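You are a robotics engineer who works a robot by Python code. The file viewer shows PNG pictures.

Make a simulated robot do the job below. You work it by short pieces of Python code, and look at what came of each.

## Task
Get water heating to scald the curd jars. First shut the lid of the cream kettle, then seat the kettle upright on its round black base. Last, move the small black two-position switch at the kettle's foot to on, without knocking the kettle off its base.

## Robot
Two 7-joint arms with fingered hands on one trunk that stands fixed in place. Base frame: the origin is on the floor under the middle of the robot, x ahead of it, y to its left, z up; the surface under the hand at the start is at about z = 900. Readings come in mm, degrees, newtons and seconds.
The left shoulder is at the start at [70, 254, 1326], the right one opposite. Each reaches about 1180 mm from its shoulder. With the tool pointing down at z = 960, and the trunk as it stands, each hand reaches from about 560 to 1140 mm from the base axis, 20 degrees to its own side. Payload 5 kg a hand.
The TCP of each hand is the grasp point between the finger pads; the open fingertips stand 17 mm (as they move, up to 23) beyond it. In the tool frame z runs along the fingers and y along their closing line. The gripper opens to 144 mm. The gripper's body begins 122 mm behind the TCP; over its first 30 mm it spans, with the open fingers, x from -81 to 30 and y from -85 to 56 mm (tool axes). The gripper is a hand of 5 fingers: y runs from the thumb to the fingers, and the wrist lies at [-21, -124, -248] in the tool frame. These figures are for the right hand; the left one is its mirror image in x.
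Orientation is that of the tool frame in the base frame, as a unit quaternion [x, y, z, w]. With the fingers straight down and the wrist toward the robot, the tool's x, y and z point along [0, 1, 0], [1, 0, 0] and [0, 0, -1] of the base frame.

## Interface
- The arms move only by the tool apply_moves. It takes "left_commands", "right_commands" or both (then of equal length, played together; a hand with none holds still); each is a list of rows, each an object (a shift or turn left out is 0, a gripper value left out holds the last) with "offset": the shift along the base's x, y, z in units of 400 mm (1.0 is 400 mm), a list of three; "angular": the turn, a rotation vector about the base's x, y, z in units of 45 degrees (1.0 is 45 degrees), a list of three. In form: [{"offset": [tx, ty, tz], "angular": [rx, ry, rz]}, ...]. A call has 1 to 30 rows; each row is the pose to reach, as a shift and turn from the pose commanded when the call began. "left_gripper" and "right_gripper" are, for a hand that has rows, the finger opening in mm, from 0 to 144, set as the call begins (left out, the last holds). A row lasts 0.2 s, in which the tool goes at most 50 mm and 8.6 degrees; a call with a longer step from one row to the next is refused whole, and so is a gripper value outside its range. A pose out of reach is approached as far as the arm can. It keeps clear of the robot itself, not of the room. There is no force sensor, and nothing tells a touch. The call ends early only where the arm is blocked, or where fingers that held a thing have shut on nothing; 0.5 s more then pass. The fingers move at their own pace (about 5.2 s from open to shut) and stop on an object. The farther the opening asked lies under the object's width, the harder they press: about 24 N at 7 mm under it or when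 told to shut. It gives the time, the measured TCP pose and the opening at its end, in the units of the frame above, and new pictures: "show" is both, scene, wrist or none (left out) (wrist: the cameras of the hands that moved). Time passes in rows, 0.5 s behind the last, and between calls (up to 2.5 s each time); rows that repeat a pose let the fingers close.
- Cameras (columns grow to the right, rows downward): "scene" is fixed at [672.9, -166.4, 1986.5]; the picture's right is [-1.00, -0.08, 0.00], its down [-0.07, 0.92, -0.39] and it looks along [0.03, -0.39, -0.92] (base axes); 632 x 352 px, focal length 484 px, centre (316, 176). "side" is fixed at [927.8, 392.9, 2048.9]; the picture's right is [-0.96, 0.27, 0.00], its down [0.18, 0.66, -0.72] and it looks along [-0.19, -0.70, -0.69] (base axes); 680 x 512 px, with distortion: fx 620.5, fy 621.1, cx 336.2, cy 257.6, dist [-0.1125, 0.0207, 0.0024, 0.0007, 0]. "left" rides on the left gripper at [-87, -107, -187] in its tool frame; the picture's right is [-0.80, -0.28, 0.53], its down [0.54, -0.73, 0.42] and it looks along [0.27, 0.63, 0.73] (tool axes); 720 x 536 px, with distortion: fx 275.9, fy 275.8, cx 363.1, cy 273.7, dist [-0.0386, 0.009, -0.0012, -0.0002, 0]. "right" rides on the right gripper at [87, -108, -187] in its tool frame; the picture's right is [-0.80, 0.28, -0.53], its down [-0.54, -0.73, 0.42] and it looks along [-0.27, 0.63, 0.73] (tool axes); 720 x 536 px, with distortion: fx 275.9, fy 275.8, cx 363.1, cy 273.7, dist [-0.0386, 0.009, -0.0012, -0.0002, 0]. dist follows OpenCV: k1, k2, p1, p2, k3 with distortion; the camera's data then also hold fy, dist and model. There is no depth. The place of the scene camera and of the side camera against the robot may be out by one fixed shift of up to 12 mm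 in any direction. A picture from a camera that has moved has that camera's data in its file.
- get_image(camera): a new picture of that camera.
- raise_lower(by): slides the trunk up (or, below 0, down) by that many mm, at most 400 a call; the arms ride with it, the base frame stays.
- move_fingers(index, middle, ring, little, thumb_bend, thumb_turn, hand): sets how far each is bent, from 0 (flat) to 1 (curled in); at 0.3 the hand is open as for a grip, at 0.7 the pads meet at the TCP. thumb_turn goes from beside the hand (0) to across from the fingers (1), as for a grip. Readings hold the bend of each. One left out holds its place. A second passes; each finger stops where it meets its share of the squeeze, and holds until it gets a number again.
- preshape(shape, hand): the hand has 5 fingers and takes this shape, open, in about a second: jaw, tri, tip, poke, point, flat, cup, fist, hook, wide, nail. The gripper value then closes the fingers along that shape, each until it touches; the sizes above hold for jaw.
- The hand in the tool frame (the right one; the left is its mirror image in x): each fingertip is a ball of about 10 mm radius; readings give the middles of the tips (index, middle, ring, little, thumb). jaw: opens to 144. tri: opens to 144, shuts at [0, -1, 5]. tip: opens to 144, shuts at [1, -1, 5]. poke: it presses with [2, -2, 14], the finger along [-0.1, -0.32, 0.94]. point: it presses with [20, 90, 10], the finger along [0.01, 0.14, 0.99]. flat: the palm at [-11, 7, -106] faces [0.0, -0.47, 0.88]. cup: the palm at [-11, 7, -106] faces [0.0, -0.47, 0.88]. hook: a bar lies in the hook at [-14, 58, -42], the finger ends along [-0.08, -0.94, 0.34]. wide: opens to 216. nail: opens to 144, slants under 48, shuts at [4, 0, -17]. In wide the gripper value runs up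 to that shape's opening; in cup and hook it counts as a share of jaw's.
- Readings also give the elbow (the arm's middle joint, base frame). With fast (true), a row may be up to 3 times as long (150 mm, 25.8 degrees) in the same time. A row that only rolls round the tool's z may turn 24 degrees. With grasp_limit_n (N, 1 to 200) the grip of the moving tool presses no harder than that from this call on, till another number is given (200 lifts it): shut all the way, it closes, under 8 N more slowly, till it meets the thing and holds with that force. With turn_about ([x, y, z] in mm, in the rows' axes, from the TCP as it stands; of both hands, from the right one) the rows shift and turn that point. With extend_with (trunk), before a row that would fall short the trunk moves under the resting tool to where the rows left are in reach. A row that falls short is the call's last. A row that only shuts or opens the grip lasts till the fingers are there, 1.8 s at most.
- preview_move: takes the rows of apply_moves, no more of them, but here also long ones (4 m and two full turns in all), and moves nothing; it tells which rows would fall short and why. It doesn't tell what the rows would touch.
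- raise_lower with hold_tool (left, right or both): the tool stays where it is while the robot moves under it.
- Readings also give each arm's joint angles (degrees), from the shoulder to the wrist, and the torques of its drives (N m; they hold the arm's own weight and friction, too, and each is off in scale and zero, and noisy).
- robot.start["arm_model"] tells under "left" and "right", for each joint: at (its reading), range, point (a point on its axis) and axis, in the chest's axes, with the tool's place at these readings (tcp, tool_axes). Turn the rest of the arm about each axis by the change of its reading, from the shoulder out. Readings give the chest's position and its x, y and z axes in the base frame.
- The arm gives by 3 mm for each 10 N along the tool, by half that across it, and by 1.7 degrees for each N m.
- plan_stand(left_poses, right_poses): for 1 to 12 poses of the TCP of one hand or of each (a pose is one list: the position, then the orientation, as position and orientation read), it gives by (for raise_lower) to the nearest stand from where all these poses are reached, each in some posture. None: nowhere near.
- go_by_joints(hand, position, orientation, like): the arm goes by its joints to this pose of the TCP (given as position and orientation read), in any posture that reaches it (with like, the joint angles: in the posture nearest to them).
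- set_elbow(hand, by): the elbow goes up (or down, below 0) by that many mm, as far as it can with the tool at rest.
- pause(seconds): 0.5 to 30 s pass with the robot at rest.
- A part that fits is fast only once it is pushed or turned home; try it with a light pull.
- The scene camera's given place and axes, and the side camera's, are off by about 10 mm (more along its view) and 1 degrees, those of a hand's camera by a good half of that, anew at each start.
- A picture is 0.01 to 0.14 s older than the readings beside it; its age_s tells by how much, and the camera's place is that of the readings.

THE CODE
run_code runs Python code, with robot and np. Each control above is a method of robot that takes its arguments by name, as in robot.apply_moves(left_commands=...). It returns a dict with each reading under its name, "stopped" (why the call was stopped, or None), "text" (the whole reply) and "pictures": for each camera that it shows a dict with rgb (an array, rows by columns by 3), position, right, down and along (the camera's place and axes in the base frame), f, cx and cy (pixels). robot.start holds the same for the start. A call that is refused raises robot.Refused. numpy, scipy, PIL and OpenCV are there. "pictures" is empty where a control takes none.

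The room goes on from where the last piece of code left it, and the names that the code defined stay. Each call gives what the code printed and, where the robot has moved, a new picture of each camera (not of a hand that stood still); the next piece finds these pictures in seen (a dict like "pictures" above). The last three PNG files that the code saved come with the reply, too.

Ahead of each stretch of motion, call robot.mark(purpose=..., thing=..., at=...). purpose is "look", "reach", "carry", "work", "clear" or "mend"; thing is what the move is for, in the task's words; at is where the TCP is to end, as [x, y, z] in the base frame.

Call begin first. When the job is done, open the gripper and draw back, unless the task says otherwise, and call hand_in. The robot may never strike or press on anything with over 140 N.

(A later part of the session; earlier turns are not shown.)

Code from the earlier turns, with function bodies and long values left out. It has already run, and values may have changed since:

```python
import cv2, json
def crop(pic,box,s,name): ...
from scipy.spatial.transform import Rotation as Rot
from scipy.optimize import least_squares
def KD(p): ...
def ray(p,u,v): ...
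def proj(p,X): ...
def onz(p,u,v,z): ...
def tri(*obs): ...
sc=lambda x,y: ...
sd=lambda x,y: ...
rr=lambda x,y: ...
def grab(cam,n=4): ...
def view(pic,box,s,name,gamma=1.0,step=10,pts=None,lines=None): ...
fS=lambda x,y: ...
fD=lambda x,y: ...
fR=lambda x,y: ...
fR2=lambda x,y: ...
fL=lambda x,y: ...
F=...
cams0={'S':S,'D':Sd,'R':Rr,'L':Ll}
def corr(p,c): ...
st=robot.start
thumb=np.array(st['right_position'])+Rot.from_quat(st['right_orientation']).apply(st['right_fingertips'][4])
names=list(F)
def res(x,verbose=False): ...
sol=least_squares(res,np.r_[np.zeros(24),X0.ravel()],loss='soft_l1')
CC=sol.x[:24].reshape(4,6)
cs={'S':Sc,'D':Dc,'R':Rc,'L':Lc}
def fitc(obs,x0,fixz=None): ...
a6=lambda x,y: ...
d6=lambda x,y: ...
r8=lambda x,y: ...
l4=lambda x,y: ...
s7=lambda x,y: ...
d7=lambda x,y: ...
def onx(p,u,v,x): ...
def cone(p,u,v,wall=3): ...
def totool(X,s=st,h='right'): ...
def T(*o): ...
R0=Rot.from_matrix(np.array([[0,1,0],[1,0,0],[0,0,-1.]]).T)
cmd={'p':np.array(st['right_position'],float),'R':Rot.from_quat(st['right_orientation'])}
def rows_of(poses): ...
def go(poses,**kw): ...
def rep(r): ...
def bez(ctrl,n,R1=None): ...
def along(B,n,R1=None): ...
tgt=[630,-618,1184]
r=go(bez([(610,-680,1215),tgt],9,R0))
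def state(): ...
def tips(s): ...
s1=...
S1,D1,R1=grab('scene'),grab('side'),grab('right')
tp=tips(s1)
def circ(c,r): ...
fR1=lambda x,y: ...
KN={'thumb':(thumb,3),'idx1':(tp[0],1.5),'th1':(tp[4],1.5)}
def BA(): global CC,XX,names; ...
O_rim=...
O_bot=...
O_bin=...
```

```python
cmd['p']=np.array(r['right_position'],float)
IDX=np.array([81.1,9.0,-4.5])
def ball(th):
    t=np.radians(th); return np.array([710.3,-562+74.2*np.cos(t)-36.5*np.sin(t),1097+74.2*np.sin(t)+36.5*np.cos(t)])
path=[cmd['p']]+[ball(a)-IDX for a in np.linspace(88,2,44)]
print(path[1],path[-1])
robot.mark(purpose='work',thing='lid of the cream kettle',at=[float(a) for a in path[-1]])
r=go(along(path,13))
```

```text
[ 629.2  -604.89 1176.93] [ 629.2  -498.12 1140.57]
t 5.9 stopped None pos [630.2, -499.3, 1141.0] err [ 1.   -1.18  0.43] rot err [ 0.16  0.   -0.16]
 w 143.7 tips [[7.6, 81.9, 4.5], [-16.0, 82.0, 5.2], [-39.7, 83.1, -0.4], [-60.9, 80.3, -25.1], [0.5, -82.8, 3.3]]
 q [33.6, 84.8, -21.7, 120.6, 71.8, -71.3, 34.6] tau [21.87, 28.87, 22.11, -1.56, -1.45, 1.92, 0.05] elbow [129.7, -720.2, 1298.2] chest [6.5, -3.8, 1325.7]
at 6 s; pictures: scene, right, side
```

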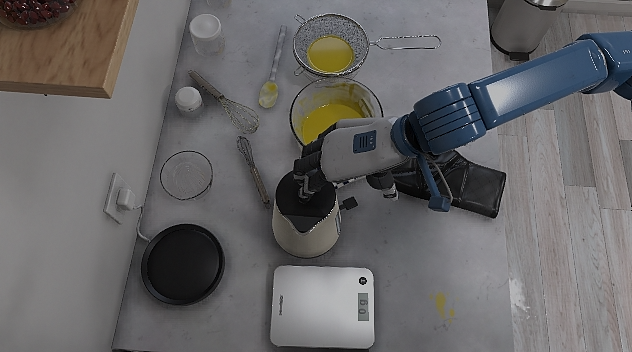

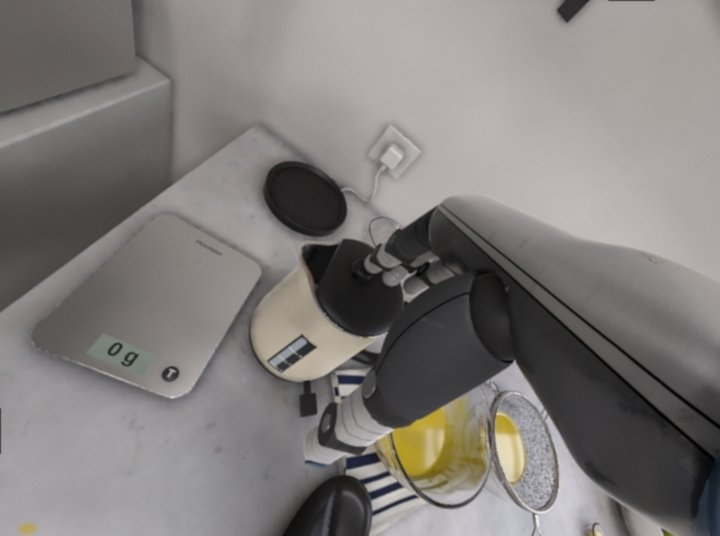

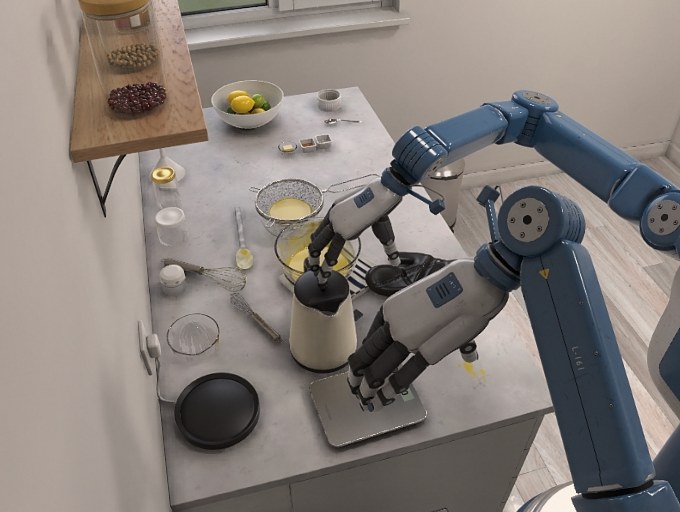

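```python
def look():
    return [corr(grab(c),CC[i]) for i,c in enumerate(['scene','side','right','left'])]
S2,D2,R2,L2=look(); tp=tips(r);print(tp)
view(R2,(280,215,420,350),7,'a.png',0.5,10,pts=tp)
view(D2,(285,250,365,330),11,'b.png',0.5,10,pts=tp)
view(L2,(650,140,720,260),8,'c.png',0.6,10,pts=tp)
```

```text
[[ 712.12 -491.92 1136.52]
 [ 712.15 -515.52 1135.75]
 [ 713.19 -539.24 1141.29]
 [ 710.33 -560.5  1165.93]
 [ 547.4  -498.56 1137.7 ]]
at 6 s; pictures: a.png, b.png, c.png
```

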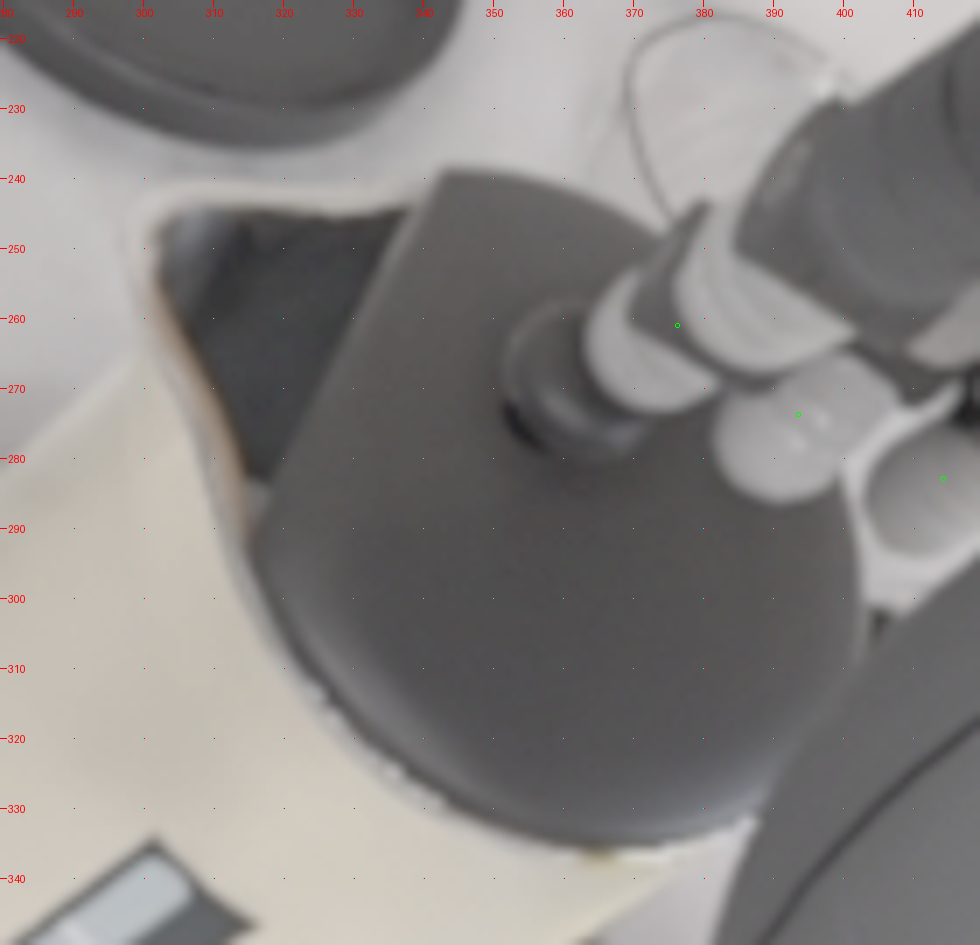

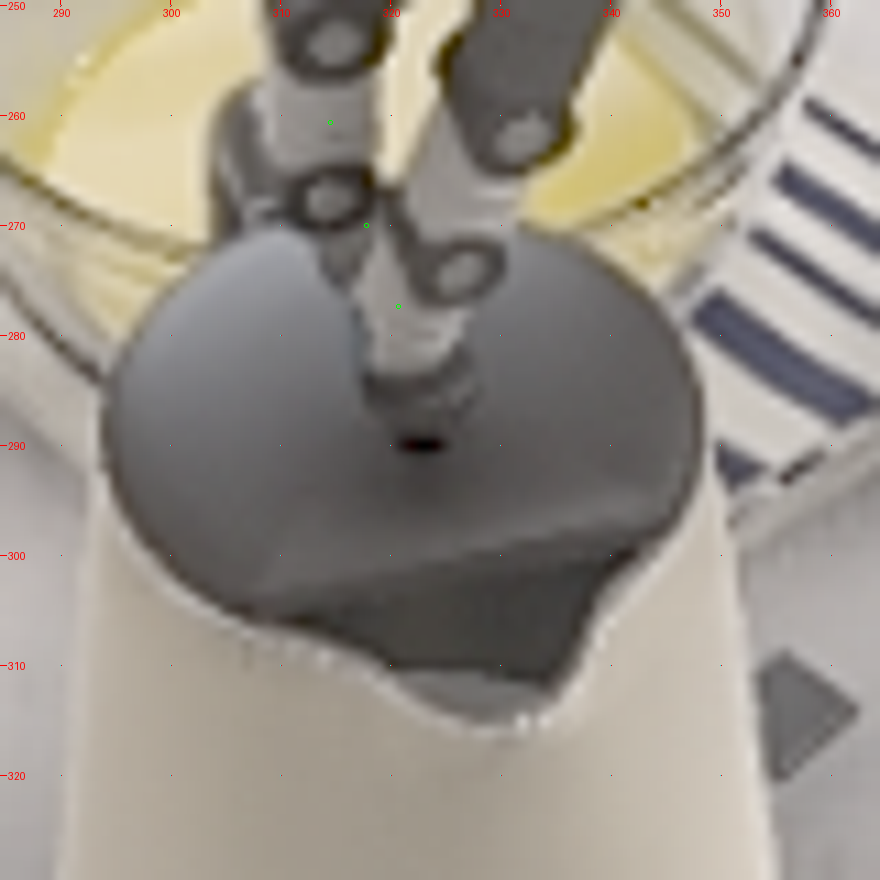

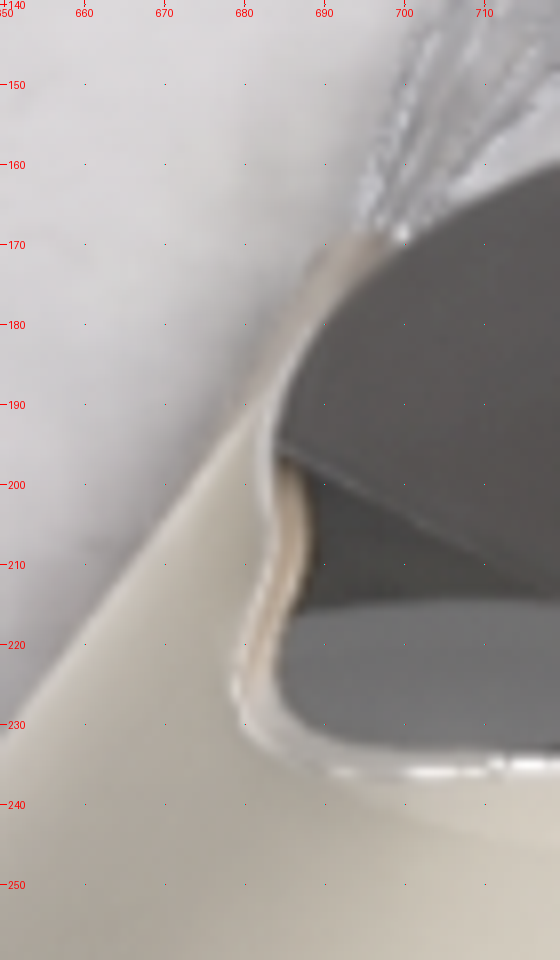

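```python
print('lid corner',tri((R2,343,238.7),(L2,684,194.5),(D2,306.5,305)))
AM=st['arm_model']['right']
def jac(s):
    q=np.radians(np.array(s['right_joint angles'])-AM['at'])
    Rm=np.eye(3);t=np.zeros(3);ps=[];ax=[]
    for i in range(7):
        p=Rm@np.array(AM['point'][i])+t;a=Rm@np.array(AM['axis'][i]);ps.append(p);ax.append(a)
        Ri=Rot.from_rotvec(a*q[i]).as_matrix();Rm=Ri@Rm;t=Ri@(t-p)+p
    tcp=Rm@np.array(AM['tcp'])+t
    return np.array([np.r_[np.cross(a,(tcp-p)/1000),a] for p,a in zip(ps,ax)]),tcp+s['chest position']
print(jac(r))
tgt=cmd['p']+[-0.5,1,-5]
robot.mark(purpose='work',thing='lid of the cream kettle',at=[float(a) for a in tgt])
r2=r
r=go(along([cmd['p'],tgt],3))
S3,D3,R3,L3=look(); tp=tips(r);print(tp)
view(R3,(280,215,420,350),7,'a.png',0.5,10,pts=tp)
view(L3,(650,140,720,260),8,'c.png',0.6,10,pts=tp)
```

```text
lid corner (array([ 751.9, -459. , 1096.9]), [0.8, 0.7, 0.9])
(array([[ 0.18,  0.  ,  0.56,  0.  , -1.  ,  0.  ],
       [-0.13, -0.46,  0.2 , -0.83, -0.  , -0.56],
       [ 0.16, -0.03,  0.54,  0.05, -1.  , -0.07],
       [-0.2 ,  0.45, -0.01, -0.21, -0.08,  0.97],
       [-0.14,  0.23, -0.05,  0.82,  0.54,  0.22],
       [ 0.2 ,  0.15,  0.11,  0.45, -0.82,  0.35],
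       [ 0.02,  0.05,  0.01,  0.61, -0.  , -0.79]]), array([ 626.52, -495.83, 1149.79]))
t 6.7 stopped None pos [629.4, -497.2, 1137.5] err [ 0.7  -0.08  1.93] rot err [ 0.08 -0.41 -0.16]
 w 143.7 tips [[7.8, 81.9, 2.9], [-16.0, 82.0, 5.2], [-39.7, 83.1, -0.4], [-60.9, 80.3, -25.1], [0.5, -82.8, 3.3]]
 q [32.9, 85.4, -21.8, 121.1, 71.3, -70.0, 35.2] tau [19.13, 26.57, 20.15, 0.73, -0.93, 1.29, -0.02] elbow [122.4, -717.2, 1302.3] chest [5.5, -2.7, 1325.3]
[[ 711.34 -489.63 1135.19]
 [ 711.39 -513.42 1132.86]
 [ 712.38 -537.14 1138.43]
 [ 709.35 -558.36 1163.08]
 [ 546.63 -496.46 1133.62]]
at 7 s; pictures: scene, side, a.png, c.png
```

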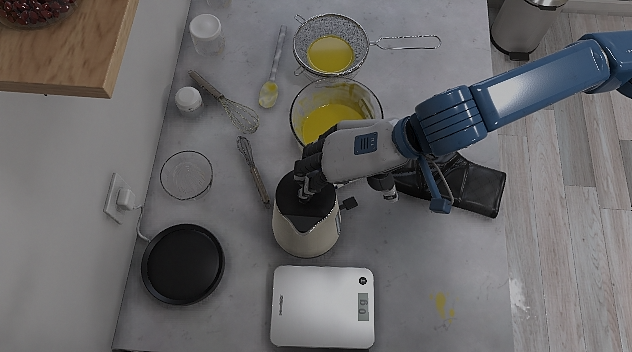

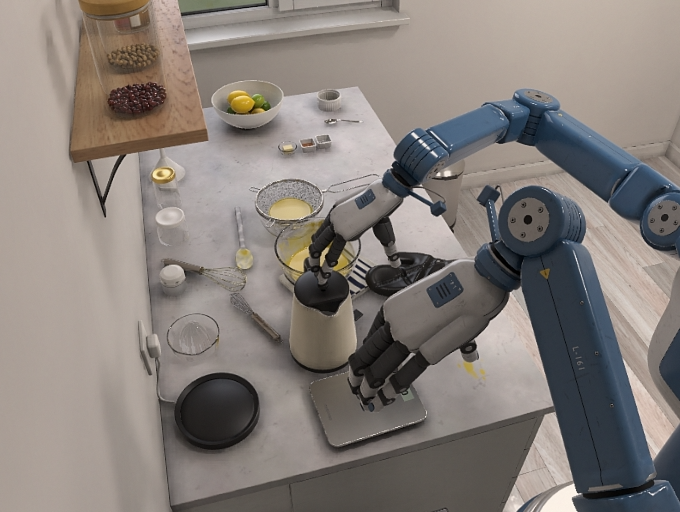

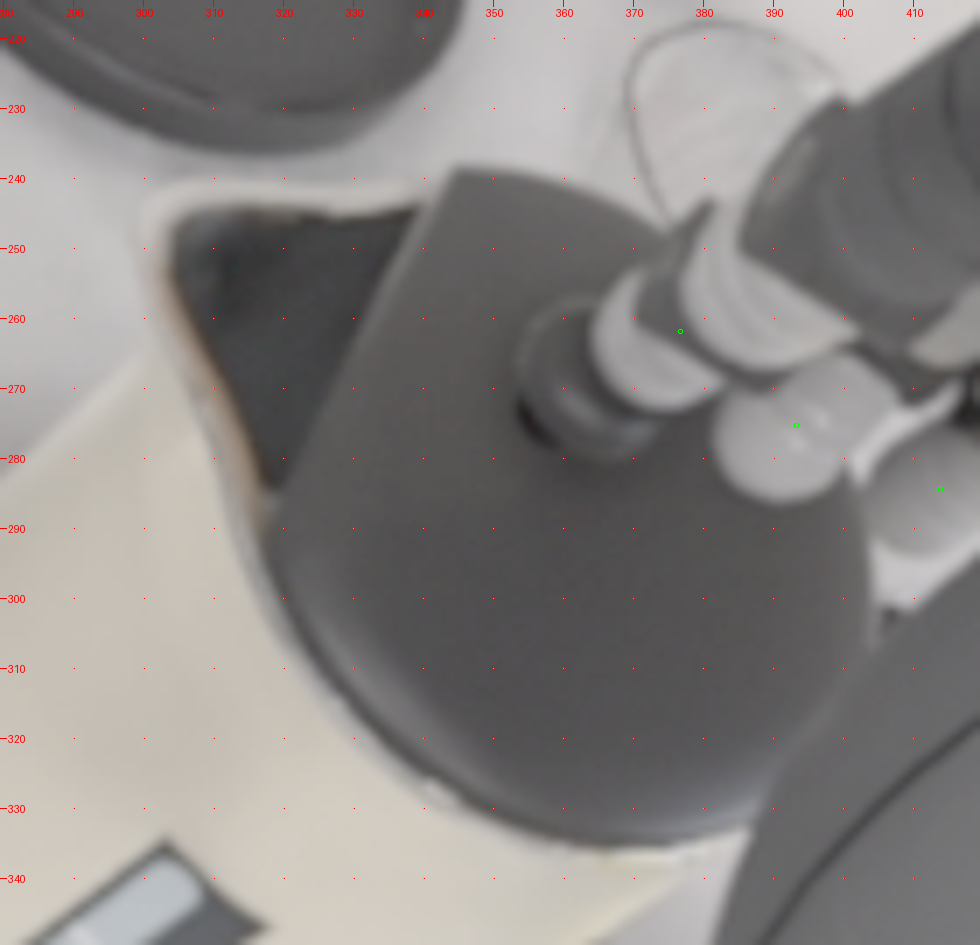

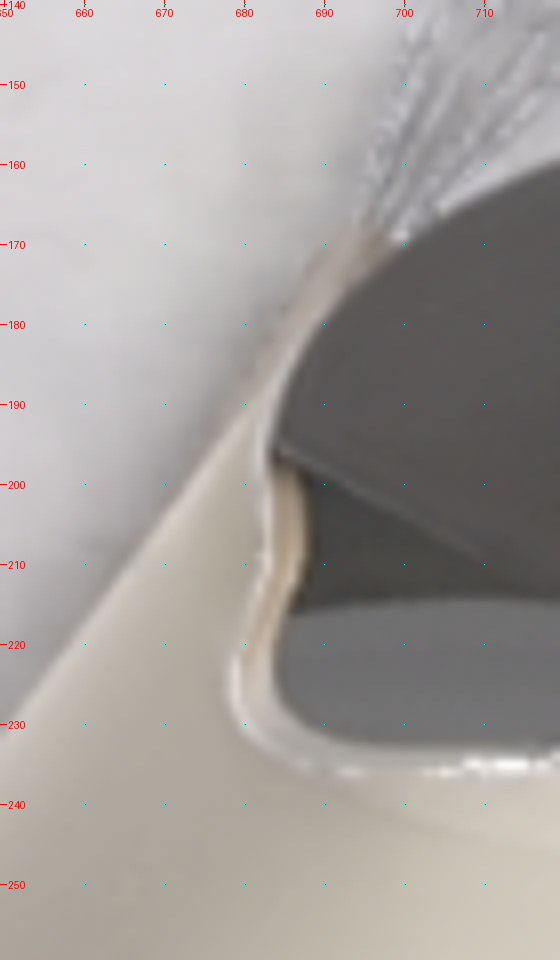

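```python
q7=lambda x,y:(R3,280+x/7-.5,215+y/7-.5)
q11=lambda x,y:(D2,285+x/11-.5,250+y/11-.5)
q8=lambda x,y:(L3,650+x/8-.5,140+y/8-.5)
O=[q7(460,166),q7(560,180),q7(660,228),q7(875,600),q7(860,500),q7(262,560),q7(330,690),q7(450,795),q7(600,848),q7(700,842),
q11(100,420),q11(130,330),q11(220,245),q11(704,410),q11(660,305),q11(570,238),q11(160,545),q11(240,603),q11(675,510),
q8(270,440),q8(320,320),q8(420,237),q8(550,167)]
def rl(x):
    out=[]
    n=np.array([0,-np.sin(x[4]),np.cos(x[4])])
    for p,u,v in O:
        o,d=ray(p,u,v);X=o+d*((x[:3]-o)@n)/(d@n);out.append(np.linalg.norm(X-x[:3])-x[3])
    return out
s=least_squares(rl,[710,-500,1096,58,0]);print(s.x,np.degrees(s.x[4]),np.round(s.fun,1))
print('knob',tri(q7(590,375),q11(418,385)))
view(S3,(265,160,365,265),9,'a.png',0.5,10)
view(R3,(250,150,370,250),9,'b.png',0.45,10)
```

```text
[ 709.16 -499.58 1097.57   59.61    0.01] 0.5112222385219718 [ 0.4  0.2  0.  -0.9 -0.7  2.3  3.   1.8  0.1 -1.  -0.1  0.6  2.1 -2.1 -1.4 -0.4 -2.4 -2.3 -2.4  0.7  1.   0.5  1.1]
knob (array([ 709.6, -485.7, 1119.5]), [1.1, 1.1])
at 7 s; pictures: a.png, b.png
```

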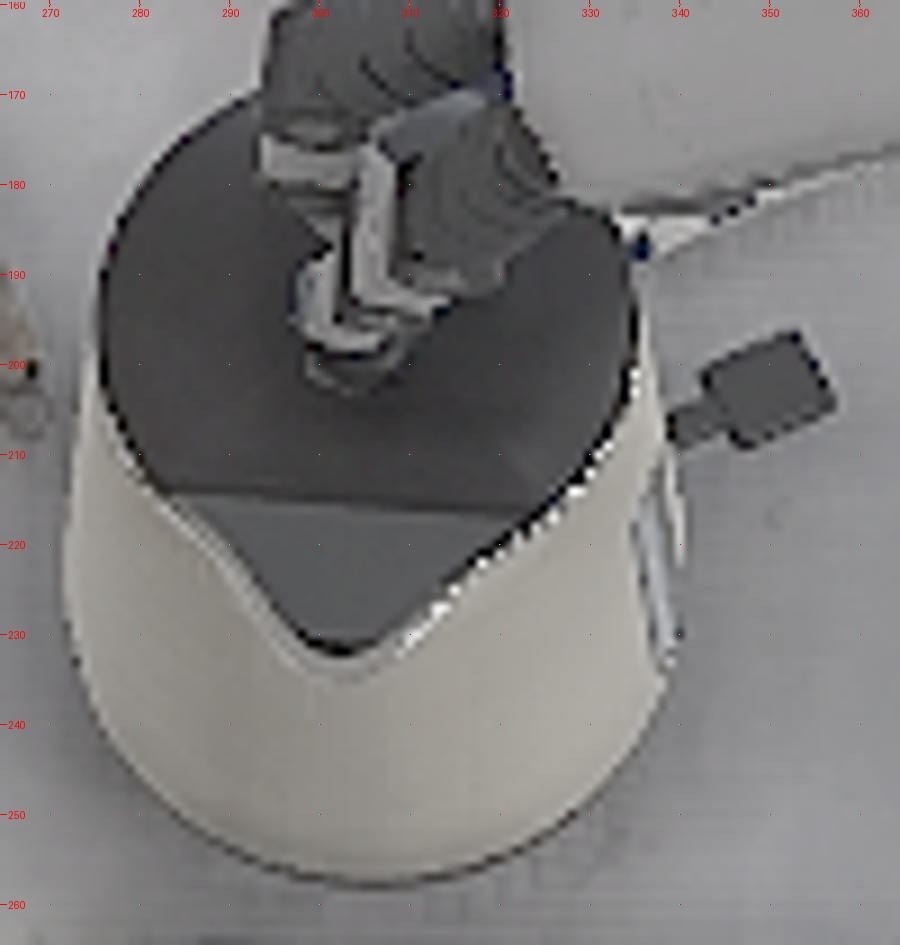

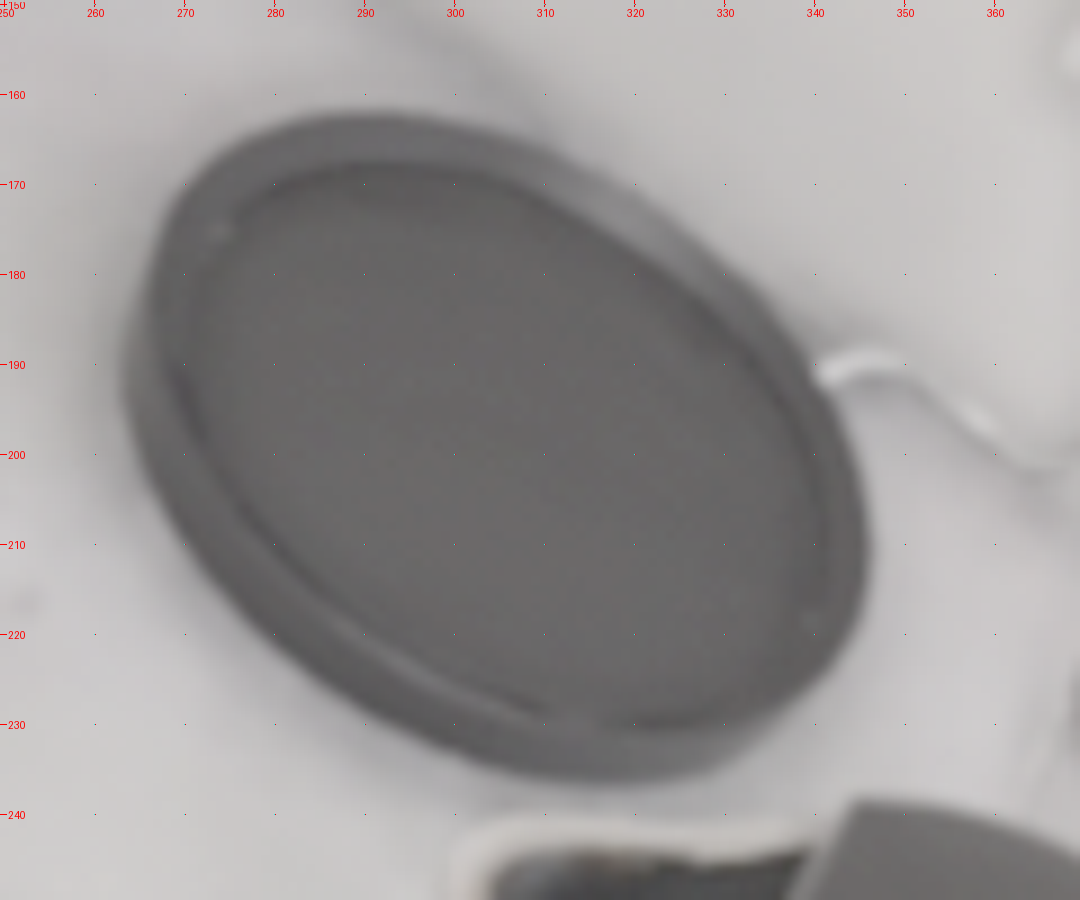

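```python
Rz=lambda a:Rot.from_euler('z',a,degrees=True)
RG=Rz(25)*Rot.from_euler('y',-12,degrees=True)*R0
AX=np.array([710,-499.7,0.])
G=AX+Rz(25).apply([-1.6,12,1058])
pre=G+[0,0,85]
BASE=np.array([975,-383,0.])
print(G,robot.preview_move(right_commands=rows_of([(pre,RG),(G,RG),(G+[0,0,50],RG),(G-AX+BASE+[0,0,50],RG),(G-AX+BASE+[0,0,15],RG),(G-AX+BASE+[0,0,120],RG)]))['text'])
robot.mark(purpose='reach',thing='cream kettle',at=[float(a) for a in G])
r=go(bez([cmd['p']+[0,0,30],pre+[-10,0,25],pre],7,RG))
r=robot.move_fingers(index=0.2,middle=0.27,ring=0.27,little=0.27,thumb_bend=0.26,hand='right');rep(r);print(r['right_bend'])
```

```text
[ 703.48 -489.5  1058.  ] every row is in reach
right fingertips at the last pose, as now bent (base frame): [[1039.0, -332.0, 1191.0], [1050.0, -354.0, 1189.0], [1059.0, -375.0, 1195.0], [1061.0, -398.0, 1220.0], [896.0, -408.0, 1157.0]]
t 8.4 stopped None pos [704.8, -492.0, 1141.8] err [ 1.32 -2.5  -1.2 ] rot err [-0.39 -0.14  0.01]
 w 143.2 tips [[8.5, 79.8, 4.7], [-16.0, 82.0, 5.2], [-39.7, 83.1, -0.4], [-60.6, 80.2, -26.9], [0.5, -82.8, 3.3]]
 q [31.6, 79.2, -19.6, 109.0, 86.5, -55.4, -2.5] tau [24.96, 29.27, 22.78, 2.25, -0.08, 2.96, 0.01] elbow [151.6, -711.6, 1260.2] chest [6.9, -3.9, 1325.7]
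t 9.6 stopped None pos [704.8, -491.8, 1141.9] err [ 1.32 -2.3  -1.1 ] rot err [-0.18 -0.26 -0.14]
 w 162.1 tips [[9.8, 89.6, 1.2], [-15.8, 90.3, 5.0], [-41.0, 88.5, -0.8], [-60.6, 80.2, -26.9], [0.6, -87.2, 0.8]]
 q [31.5, 79.3, -19.6, 109.1, 86.4, -55.3, -2.3] tau [27.06, 29.23, 22.56, 0.96, -0.11, 2.78, 0.01] elbow [151.6, -711.6, 1260.2] chest [7.1, -3.8, 1325.7]
[0.25, 0.27, 0.27, 0.3, 0.34, 0.97]
at 10 s; pictures: scene, right, side
```

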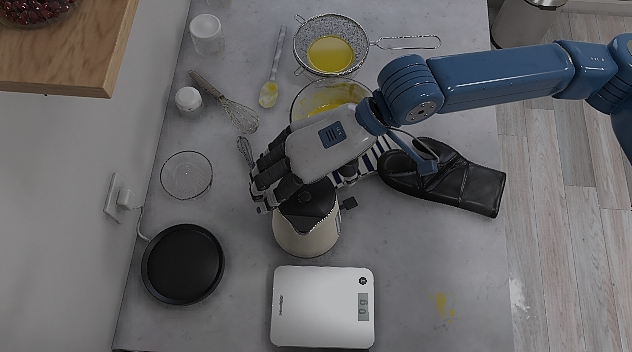

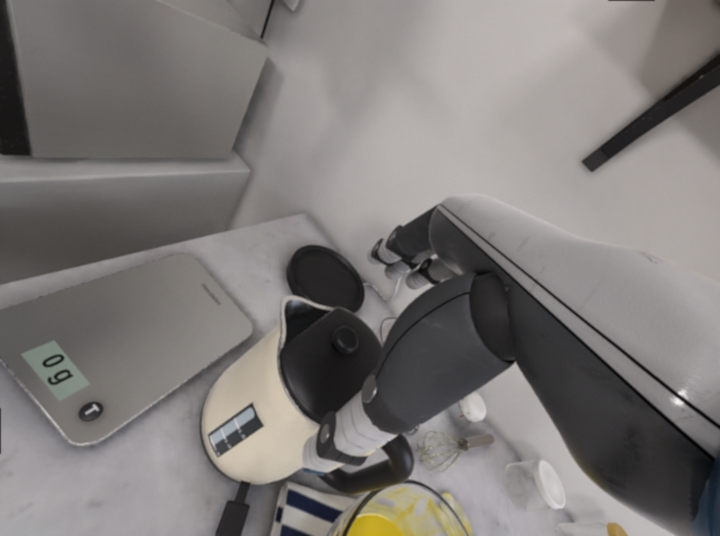

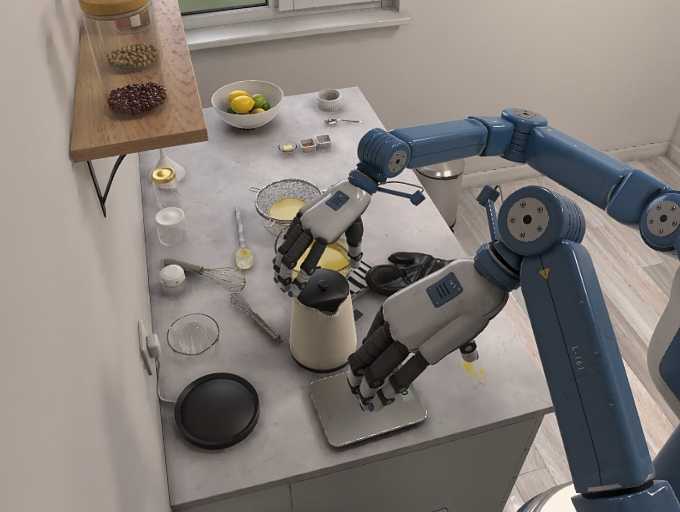

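```python
def now():
    p=robot.preview_move(right_commands=[{'offset':[0,0,0]}]); return p
p=now();print(p['text']);print([k for k in p])
import re
def nowtips():
    t=now()['text']; a=np.array(json.loads(re.search(r'(\[\[.*\]\])',t).group(1))); return a, cmd['R'].inv().apply(a-cmd['p'])
print(nowtips()); print(tips(r))
S4,D4,R4,L4=look()
view(D4,(265,200,385,320),8,'a.png',0.6,10,pts=tips(r))
view(R4,(270,200,470,500),4,'b.png',0.6,10,pts=tips(r))
```

```text
every row is in reach
right fingertips at the last pose, as now bent (base frame): [[780.0, -444.0, 1160.0], [792.0, -467.0, 1156.0], [800.0, -490.0, 1162.0], [796.0, -515.0, 1186.0], [627.0, -526.0, 1123.0]]
['stopped', 'text', 'every row is in reach', 'right fingertips at the last pose, as now bent (base frame)', 'pictures']
(array([[ 780., -444., 1160.],
       [ 792., -467., 1156.],
       [ 800., -490., 1162.],
       [ 796., -515., 1186.],
       [ 627., -526., 1123.]]), array([[  8.9 ,  90.18,   1.79],
       [-17.02,  90.48,   5.94],
       [-41.24,  89.31,  -0.44],
       [-62.21,  80.42, -26.87],
       [ -0.76, -87.04,   1.94]]))
[[ 780.35 -445.9  1159.56]
 [ 792.46 -468.52 1156.11]
 [ 800.34 -492.62 1161.52]
 [ 796.18 -516.02 1185.38]
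 [ 627.4  -527.1  1122.74]]
at 10 s; pictures: scene, side, a.png, b.png
```

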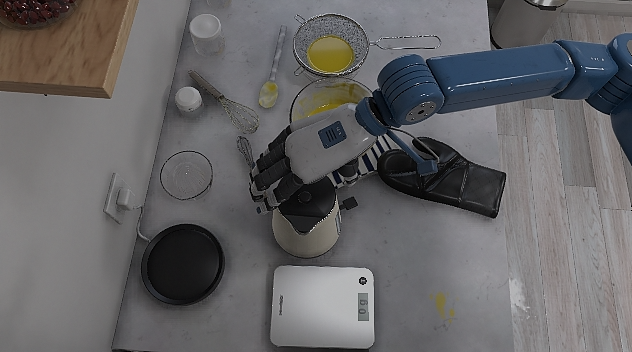

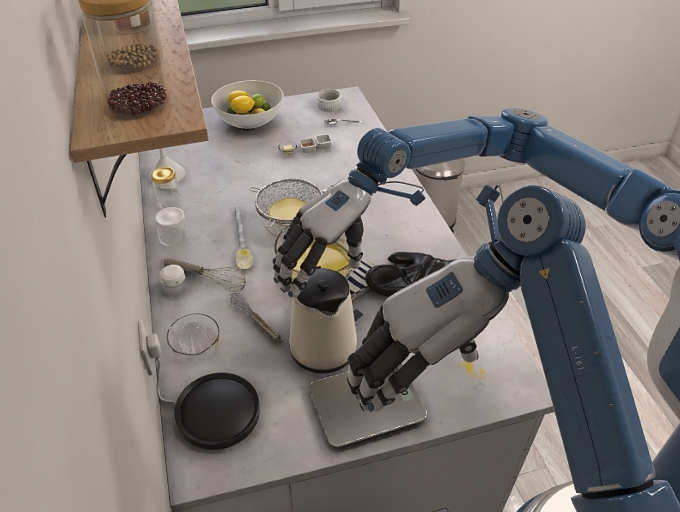

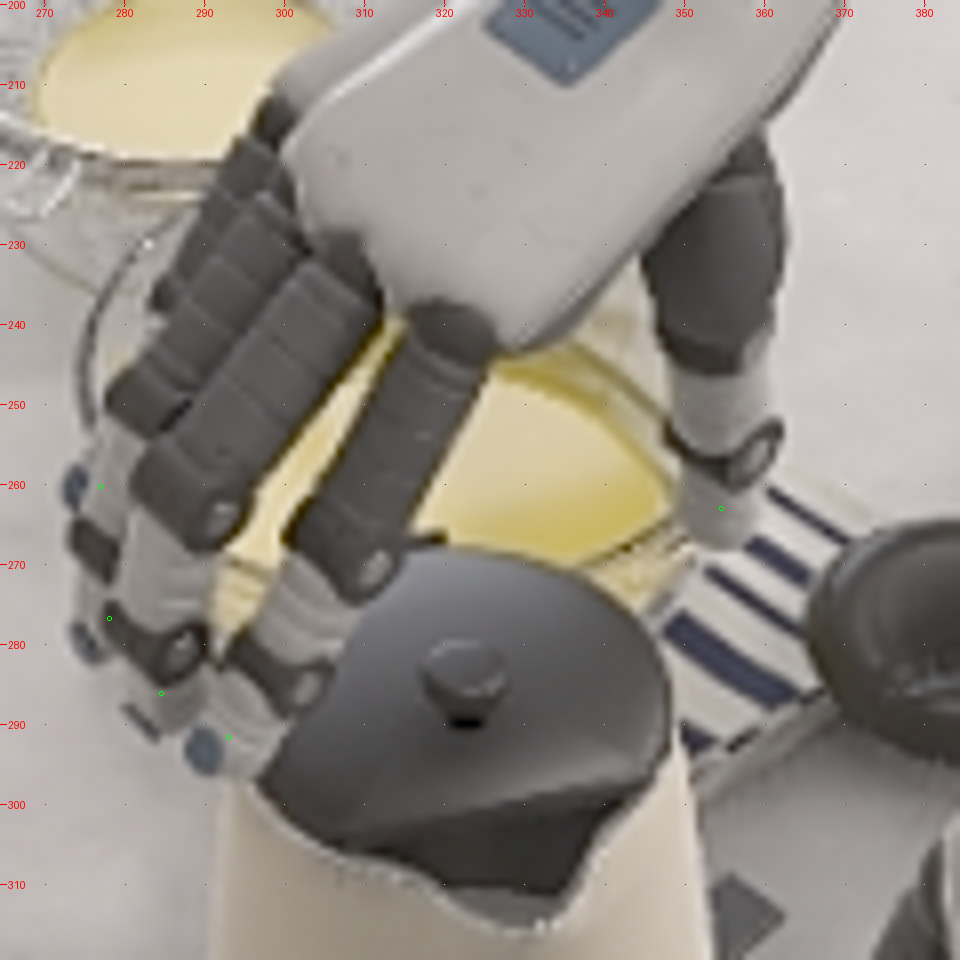

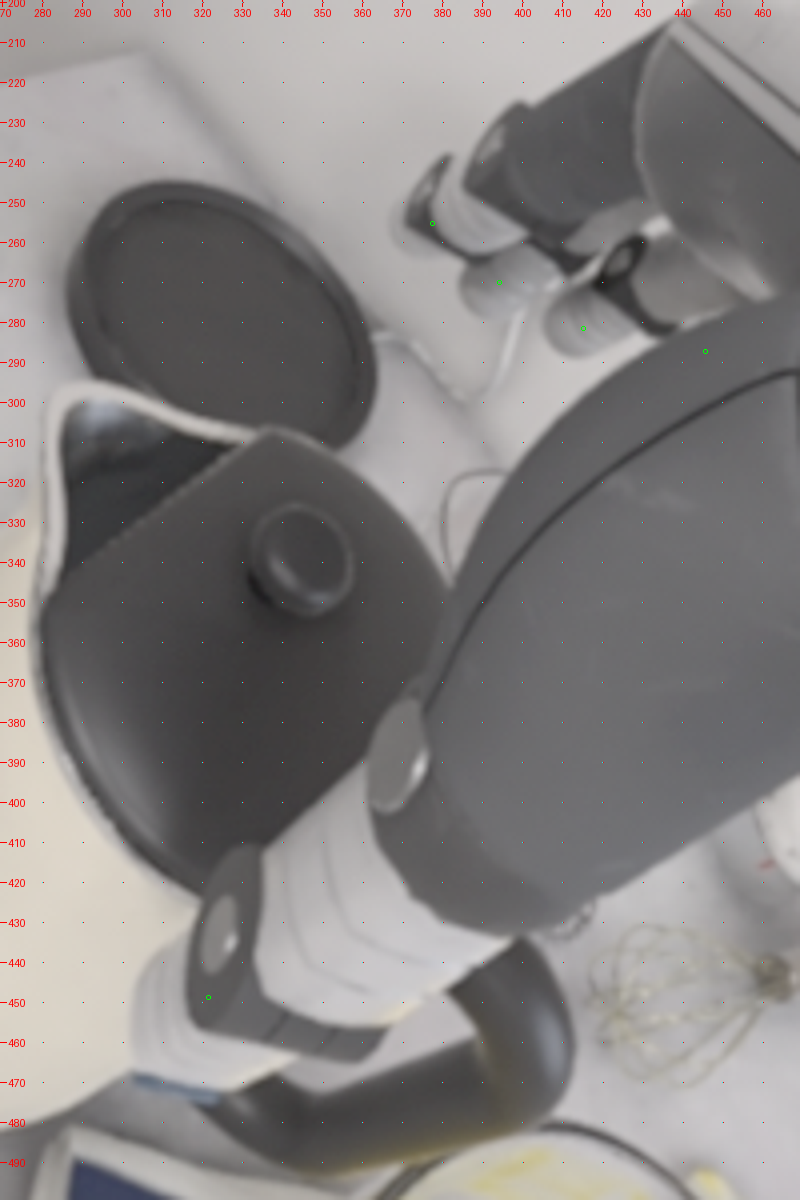

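```python
dz=G-np.array(r['right_position'])
xt=RG.apply([1,0,0])
for n,a,b in [('iDIP',(302.8,285),(375.5,247.5)),('iPIP',(311.3,270.2),(391.5,235.5)),('thIP',(359.3,256),(324,433))]:
    X,e=tri((D4,*a),(R4,*b)); c=X-xt*(11 if n=='thIP' else 9.5)+dz
    print(n,totool(X,r),e,'at grasp',c,'r',np.linalg.norm((c-AX)[:2]))
for t in tips(r)+dz: print(t,np.linalg.norm((t-AX)[:2]).round(1),np.degrees(np.arctan2(*(t-AX)[1::-1])).round())
print('knob',tri((D4,322.4,283.7),(R4,345.7,337.5)))
print('lidc',tri((D4,306.5,305),(R4,336.5,306),(L4,683.5,195)))
```

```text
iDIP [ 21.6  76.7 -18.2] [0.7, 0.7] at grasp [ 762.89 -448.41 1091.9 ] r 73.6771930365384
iPIP [ 24.8  63.4 -51.6] [0.8, 0.8] at grasp [ 743.29 -453.91 1121.7 ] r 56.613899398115954
thIP [ 14.  -82.7 -27.4] [1.1, 1.1] at grasp [ 623.63 -523.17 1067.3 ] r 89.50463949826162
[ 779.02 -443.6  1075.66] 88.9 39.0
[ 791.14 -466.22 1072.21] 87.8 22.0
[ 799.02 -490.32 1077.62] 89.5 6.0
[ 794.86 -513.72 1101.48] 86.0 -9.0
[ 626.07 -524.8  1038.84] 87.6 -163.0
knob (array([ 709.5, -487. , 1120.9]), [0.9, 0.9])
lidc (array([ 751.7, -457.5, 1097.9]), [1.4, 1.3, 0.5])
at 10 s; pictures: none, as the robot has not moved
```

```python
r=robot.move_fingers(index=0.11,hand='right');rep(r);print(r['right_bend'])
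if r['right_fingertips'][0][1]>95:
    off=np.array(r['right_position'])-cmd['p']; cmd['p']=cmd['p']+0.7*off
    r=go(along([cmd['p'],G],6));print(r['right_bend'])
    for t in tips(r): print(t,np.linalg.norm((t-AX)[:2]).round(1),np.degrees(np.arctan2(*(t-AX)[1::-1])).round())
    S5,D5,R5,L5=look()
    view(D5,(255,220,385,350),8,'a.png',0.6,10,pts=tips(r))
    view(L5,(620,90,720,260),6,'b.png',0.6,10,pts=tips(r))
```

```text
t 10.9 stopped None pos [704.8, -491.7, 1141.9] err [ 1.32 -2.2  -1.1 ] rot err [-0.18 -0.26 -0.14]
 w 183.7 tips [[12.2, 109.6, -9.7], [-15.8, 90.3, 5.0], [-41.0, 88.5, -0.8], [-60.6, 80.2, -26.9], [-0.6, -87.9, 0.8]]
 q [31.5, 79.3, -19.6, 109.1, 86.4, -55.3, -2.3] tau [25.65, 29.97, 23.22, 1.89, -0.05, 2.68, 0.03] elbow [151.6, -711.6, 1260.2] chest [7.1, -3.8, 1325.7]
[0.15, 0.27, 0.27, 0.29, 0.25, 0.97]
t 12.4 stopped None pos [704.6, -489.0, 1058.8] err [1.12 0.5  0.8 ] rot err [-0.05 -0.07 -0.12]
 w 193.4 tips [[12.6, 118.9, -17.5], [-15.8, 90.3, 5.0], [-41.0, 88.5, -0.8], [-62.1, 81.5, -27.4], [-0.6, -87.9, 0.8]]
 q [23.2, 79.6, -21.7, 109.1, 83.6, -45.7, -3.2] tau [25.06, 32.63, 24.51, 3.13, -0.25, 2.7, 0.12] elbow [136.2, -713.2, 1248.2] chest [7.2, -3.8, 1325.7]
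[0.11, 0.27, 0.27, 0.29, 0.24, 0.97]
[ 801.45 -430.13 1100.7 ] 114.9 37.0
[ 792.3  -465.72 1072.77] 89.0 22.0
[ 800.21 -489.82 1078.1 ] 90.7 6.0
[ 797.83 -514.15 1102.68] 89.0 -9.0
[ 627.03 -525.67 1039.68] 86.9 -163.0
at 12 s; pictures: scene, right, side, a.png, b.png
```

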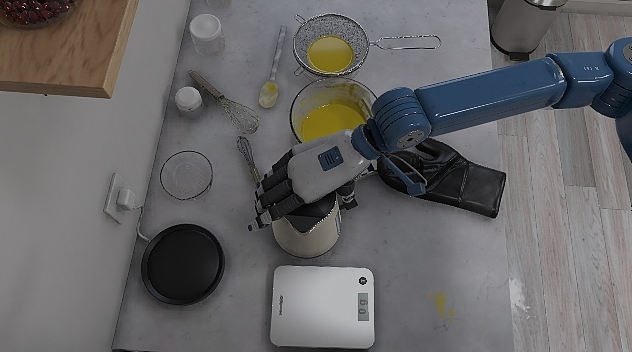

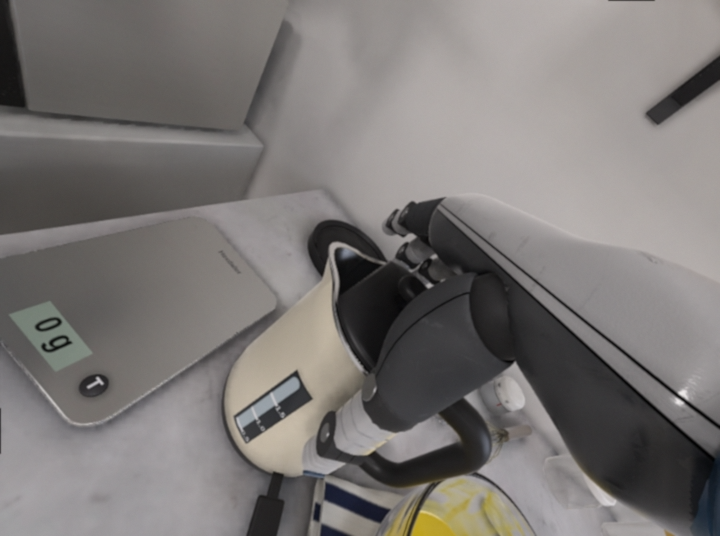

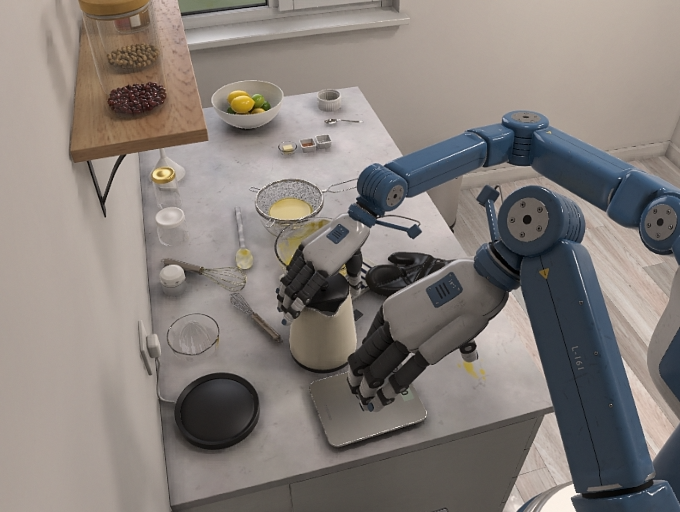

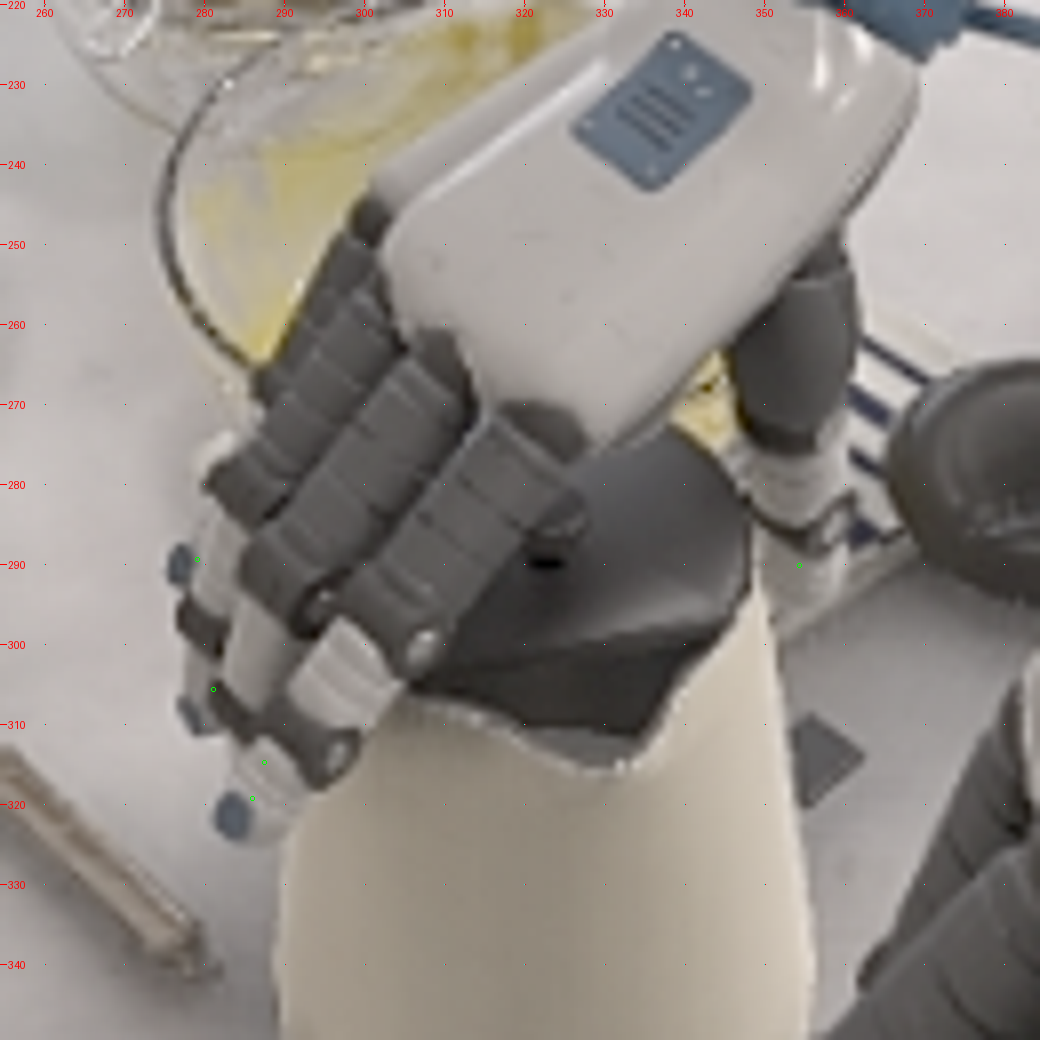

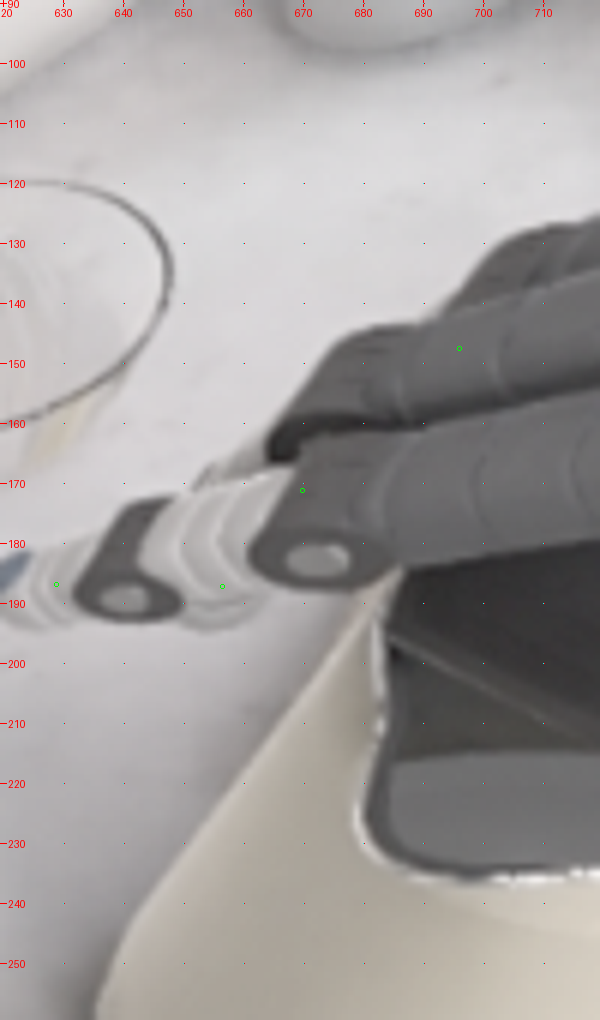

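```python
r5=r
r=robot.move_fingers(middle=0.6,ring=0.6,thumb_bend=0.6,hand='right');rep(r);print(r['right_bend'])
r=robot.pause(seconds=1.2);rep(r);print(r['right_bend'])
def pol(r,AX=AX):
    for t in tips(r): print(t,np.linalg.norm((t-AX)[:2]).round(1),np.degrees(np.arctan2(*(t-AX)[1::-1])).round())
pol(r)
S6,D6,R6,L6=look()
view(R6,(200,190,520,536),3.2,'a.png',0.6,20,pts=tips(r))
view(S6,(240,140,380,270),7,'b.png',0.6,10,pts=tips(r))
```

```text
t 13.7 stopped None pos [703.6, -489.6, 1059.2] err [ 0.12 -0.1   1.2 ] rot err [-0.34  0.19  0.44]
 w 177.0 tips [[12.6, 118.9, -17.5], [-17.0, 69.8, 7.0], [-41.6, 63.1, 4.2], [-62.1, 81.5, -27.4], [5.0, -72.0, 6.5]]
 q [23.6, 79.4, -21.7, 108.9, 83.9, -46.4, -3.9] tau [24.73, 31.15, 22.2, 2.0, 0.35, 2.45, 0.33] elbow [138.1, -712.7, 1246.1] chest [7.3, -3.8, 1325.7]
[0.11, 0.36, 0.4, 0.29, 0.33, 0.96]
t 14.9 stopped None pos [703.3, -489.3, 1059.1] err [-0.18  0.2   1.1 ] rot err [-0.22  0.14  0.19]
 w 177.0 tips [[12.6, 118.9, -17.5], [-18.2, 69.5, 7.6], [-43.1, 62.0, 4.3], [-62.1, 81.5, -27.4], [6.2, -70.5, 5.7]]
 q [23.6, 79.4, -21.7, 109.0, 83.7, -46.3, -3.4] tau [24.68, 31.29, 21.55, 3.32, 0.09, 2.43, 0.2] elbow [138.9, -711.0, 1246.6] chest [7.2, -3.7, 1325.7]
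[0.11, 0.36, 0.4, 0.29, 0.33, 0.96]
[ 799.99 -429.78 1100.47] 114.0 38.0
[ 774.01 -476.13 1065.89] 68.2 20.0
[ 777.35 -502.07 1067.65] 67.4 -2.0
[ 796.82 -513.82 1102.71] 88.0 -9.0
[ 639.28 -512.62 1039.11] 71.9 -170.0
at 15 s; pictures: scene, right, side, a.png, b.png
```

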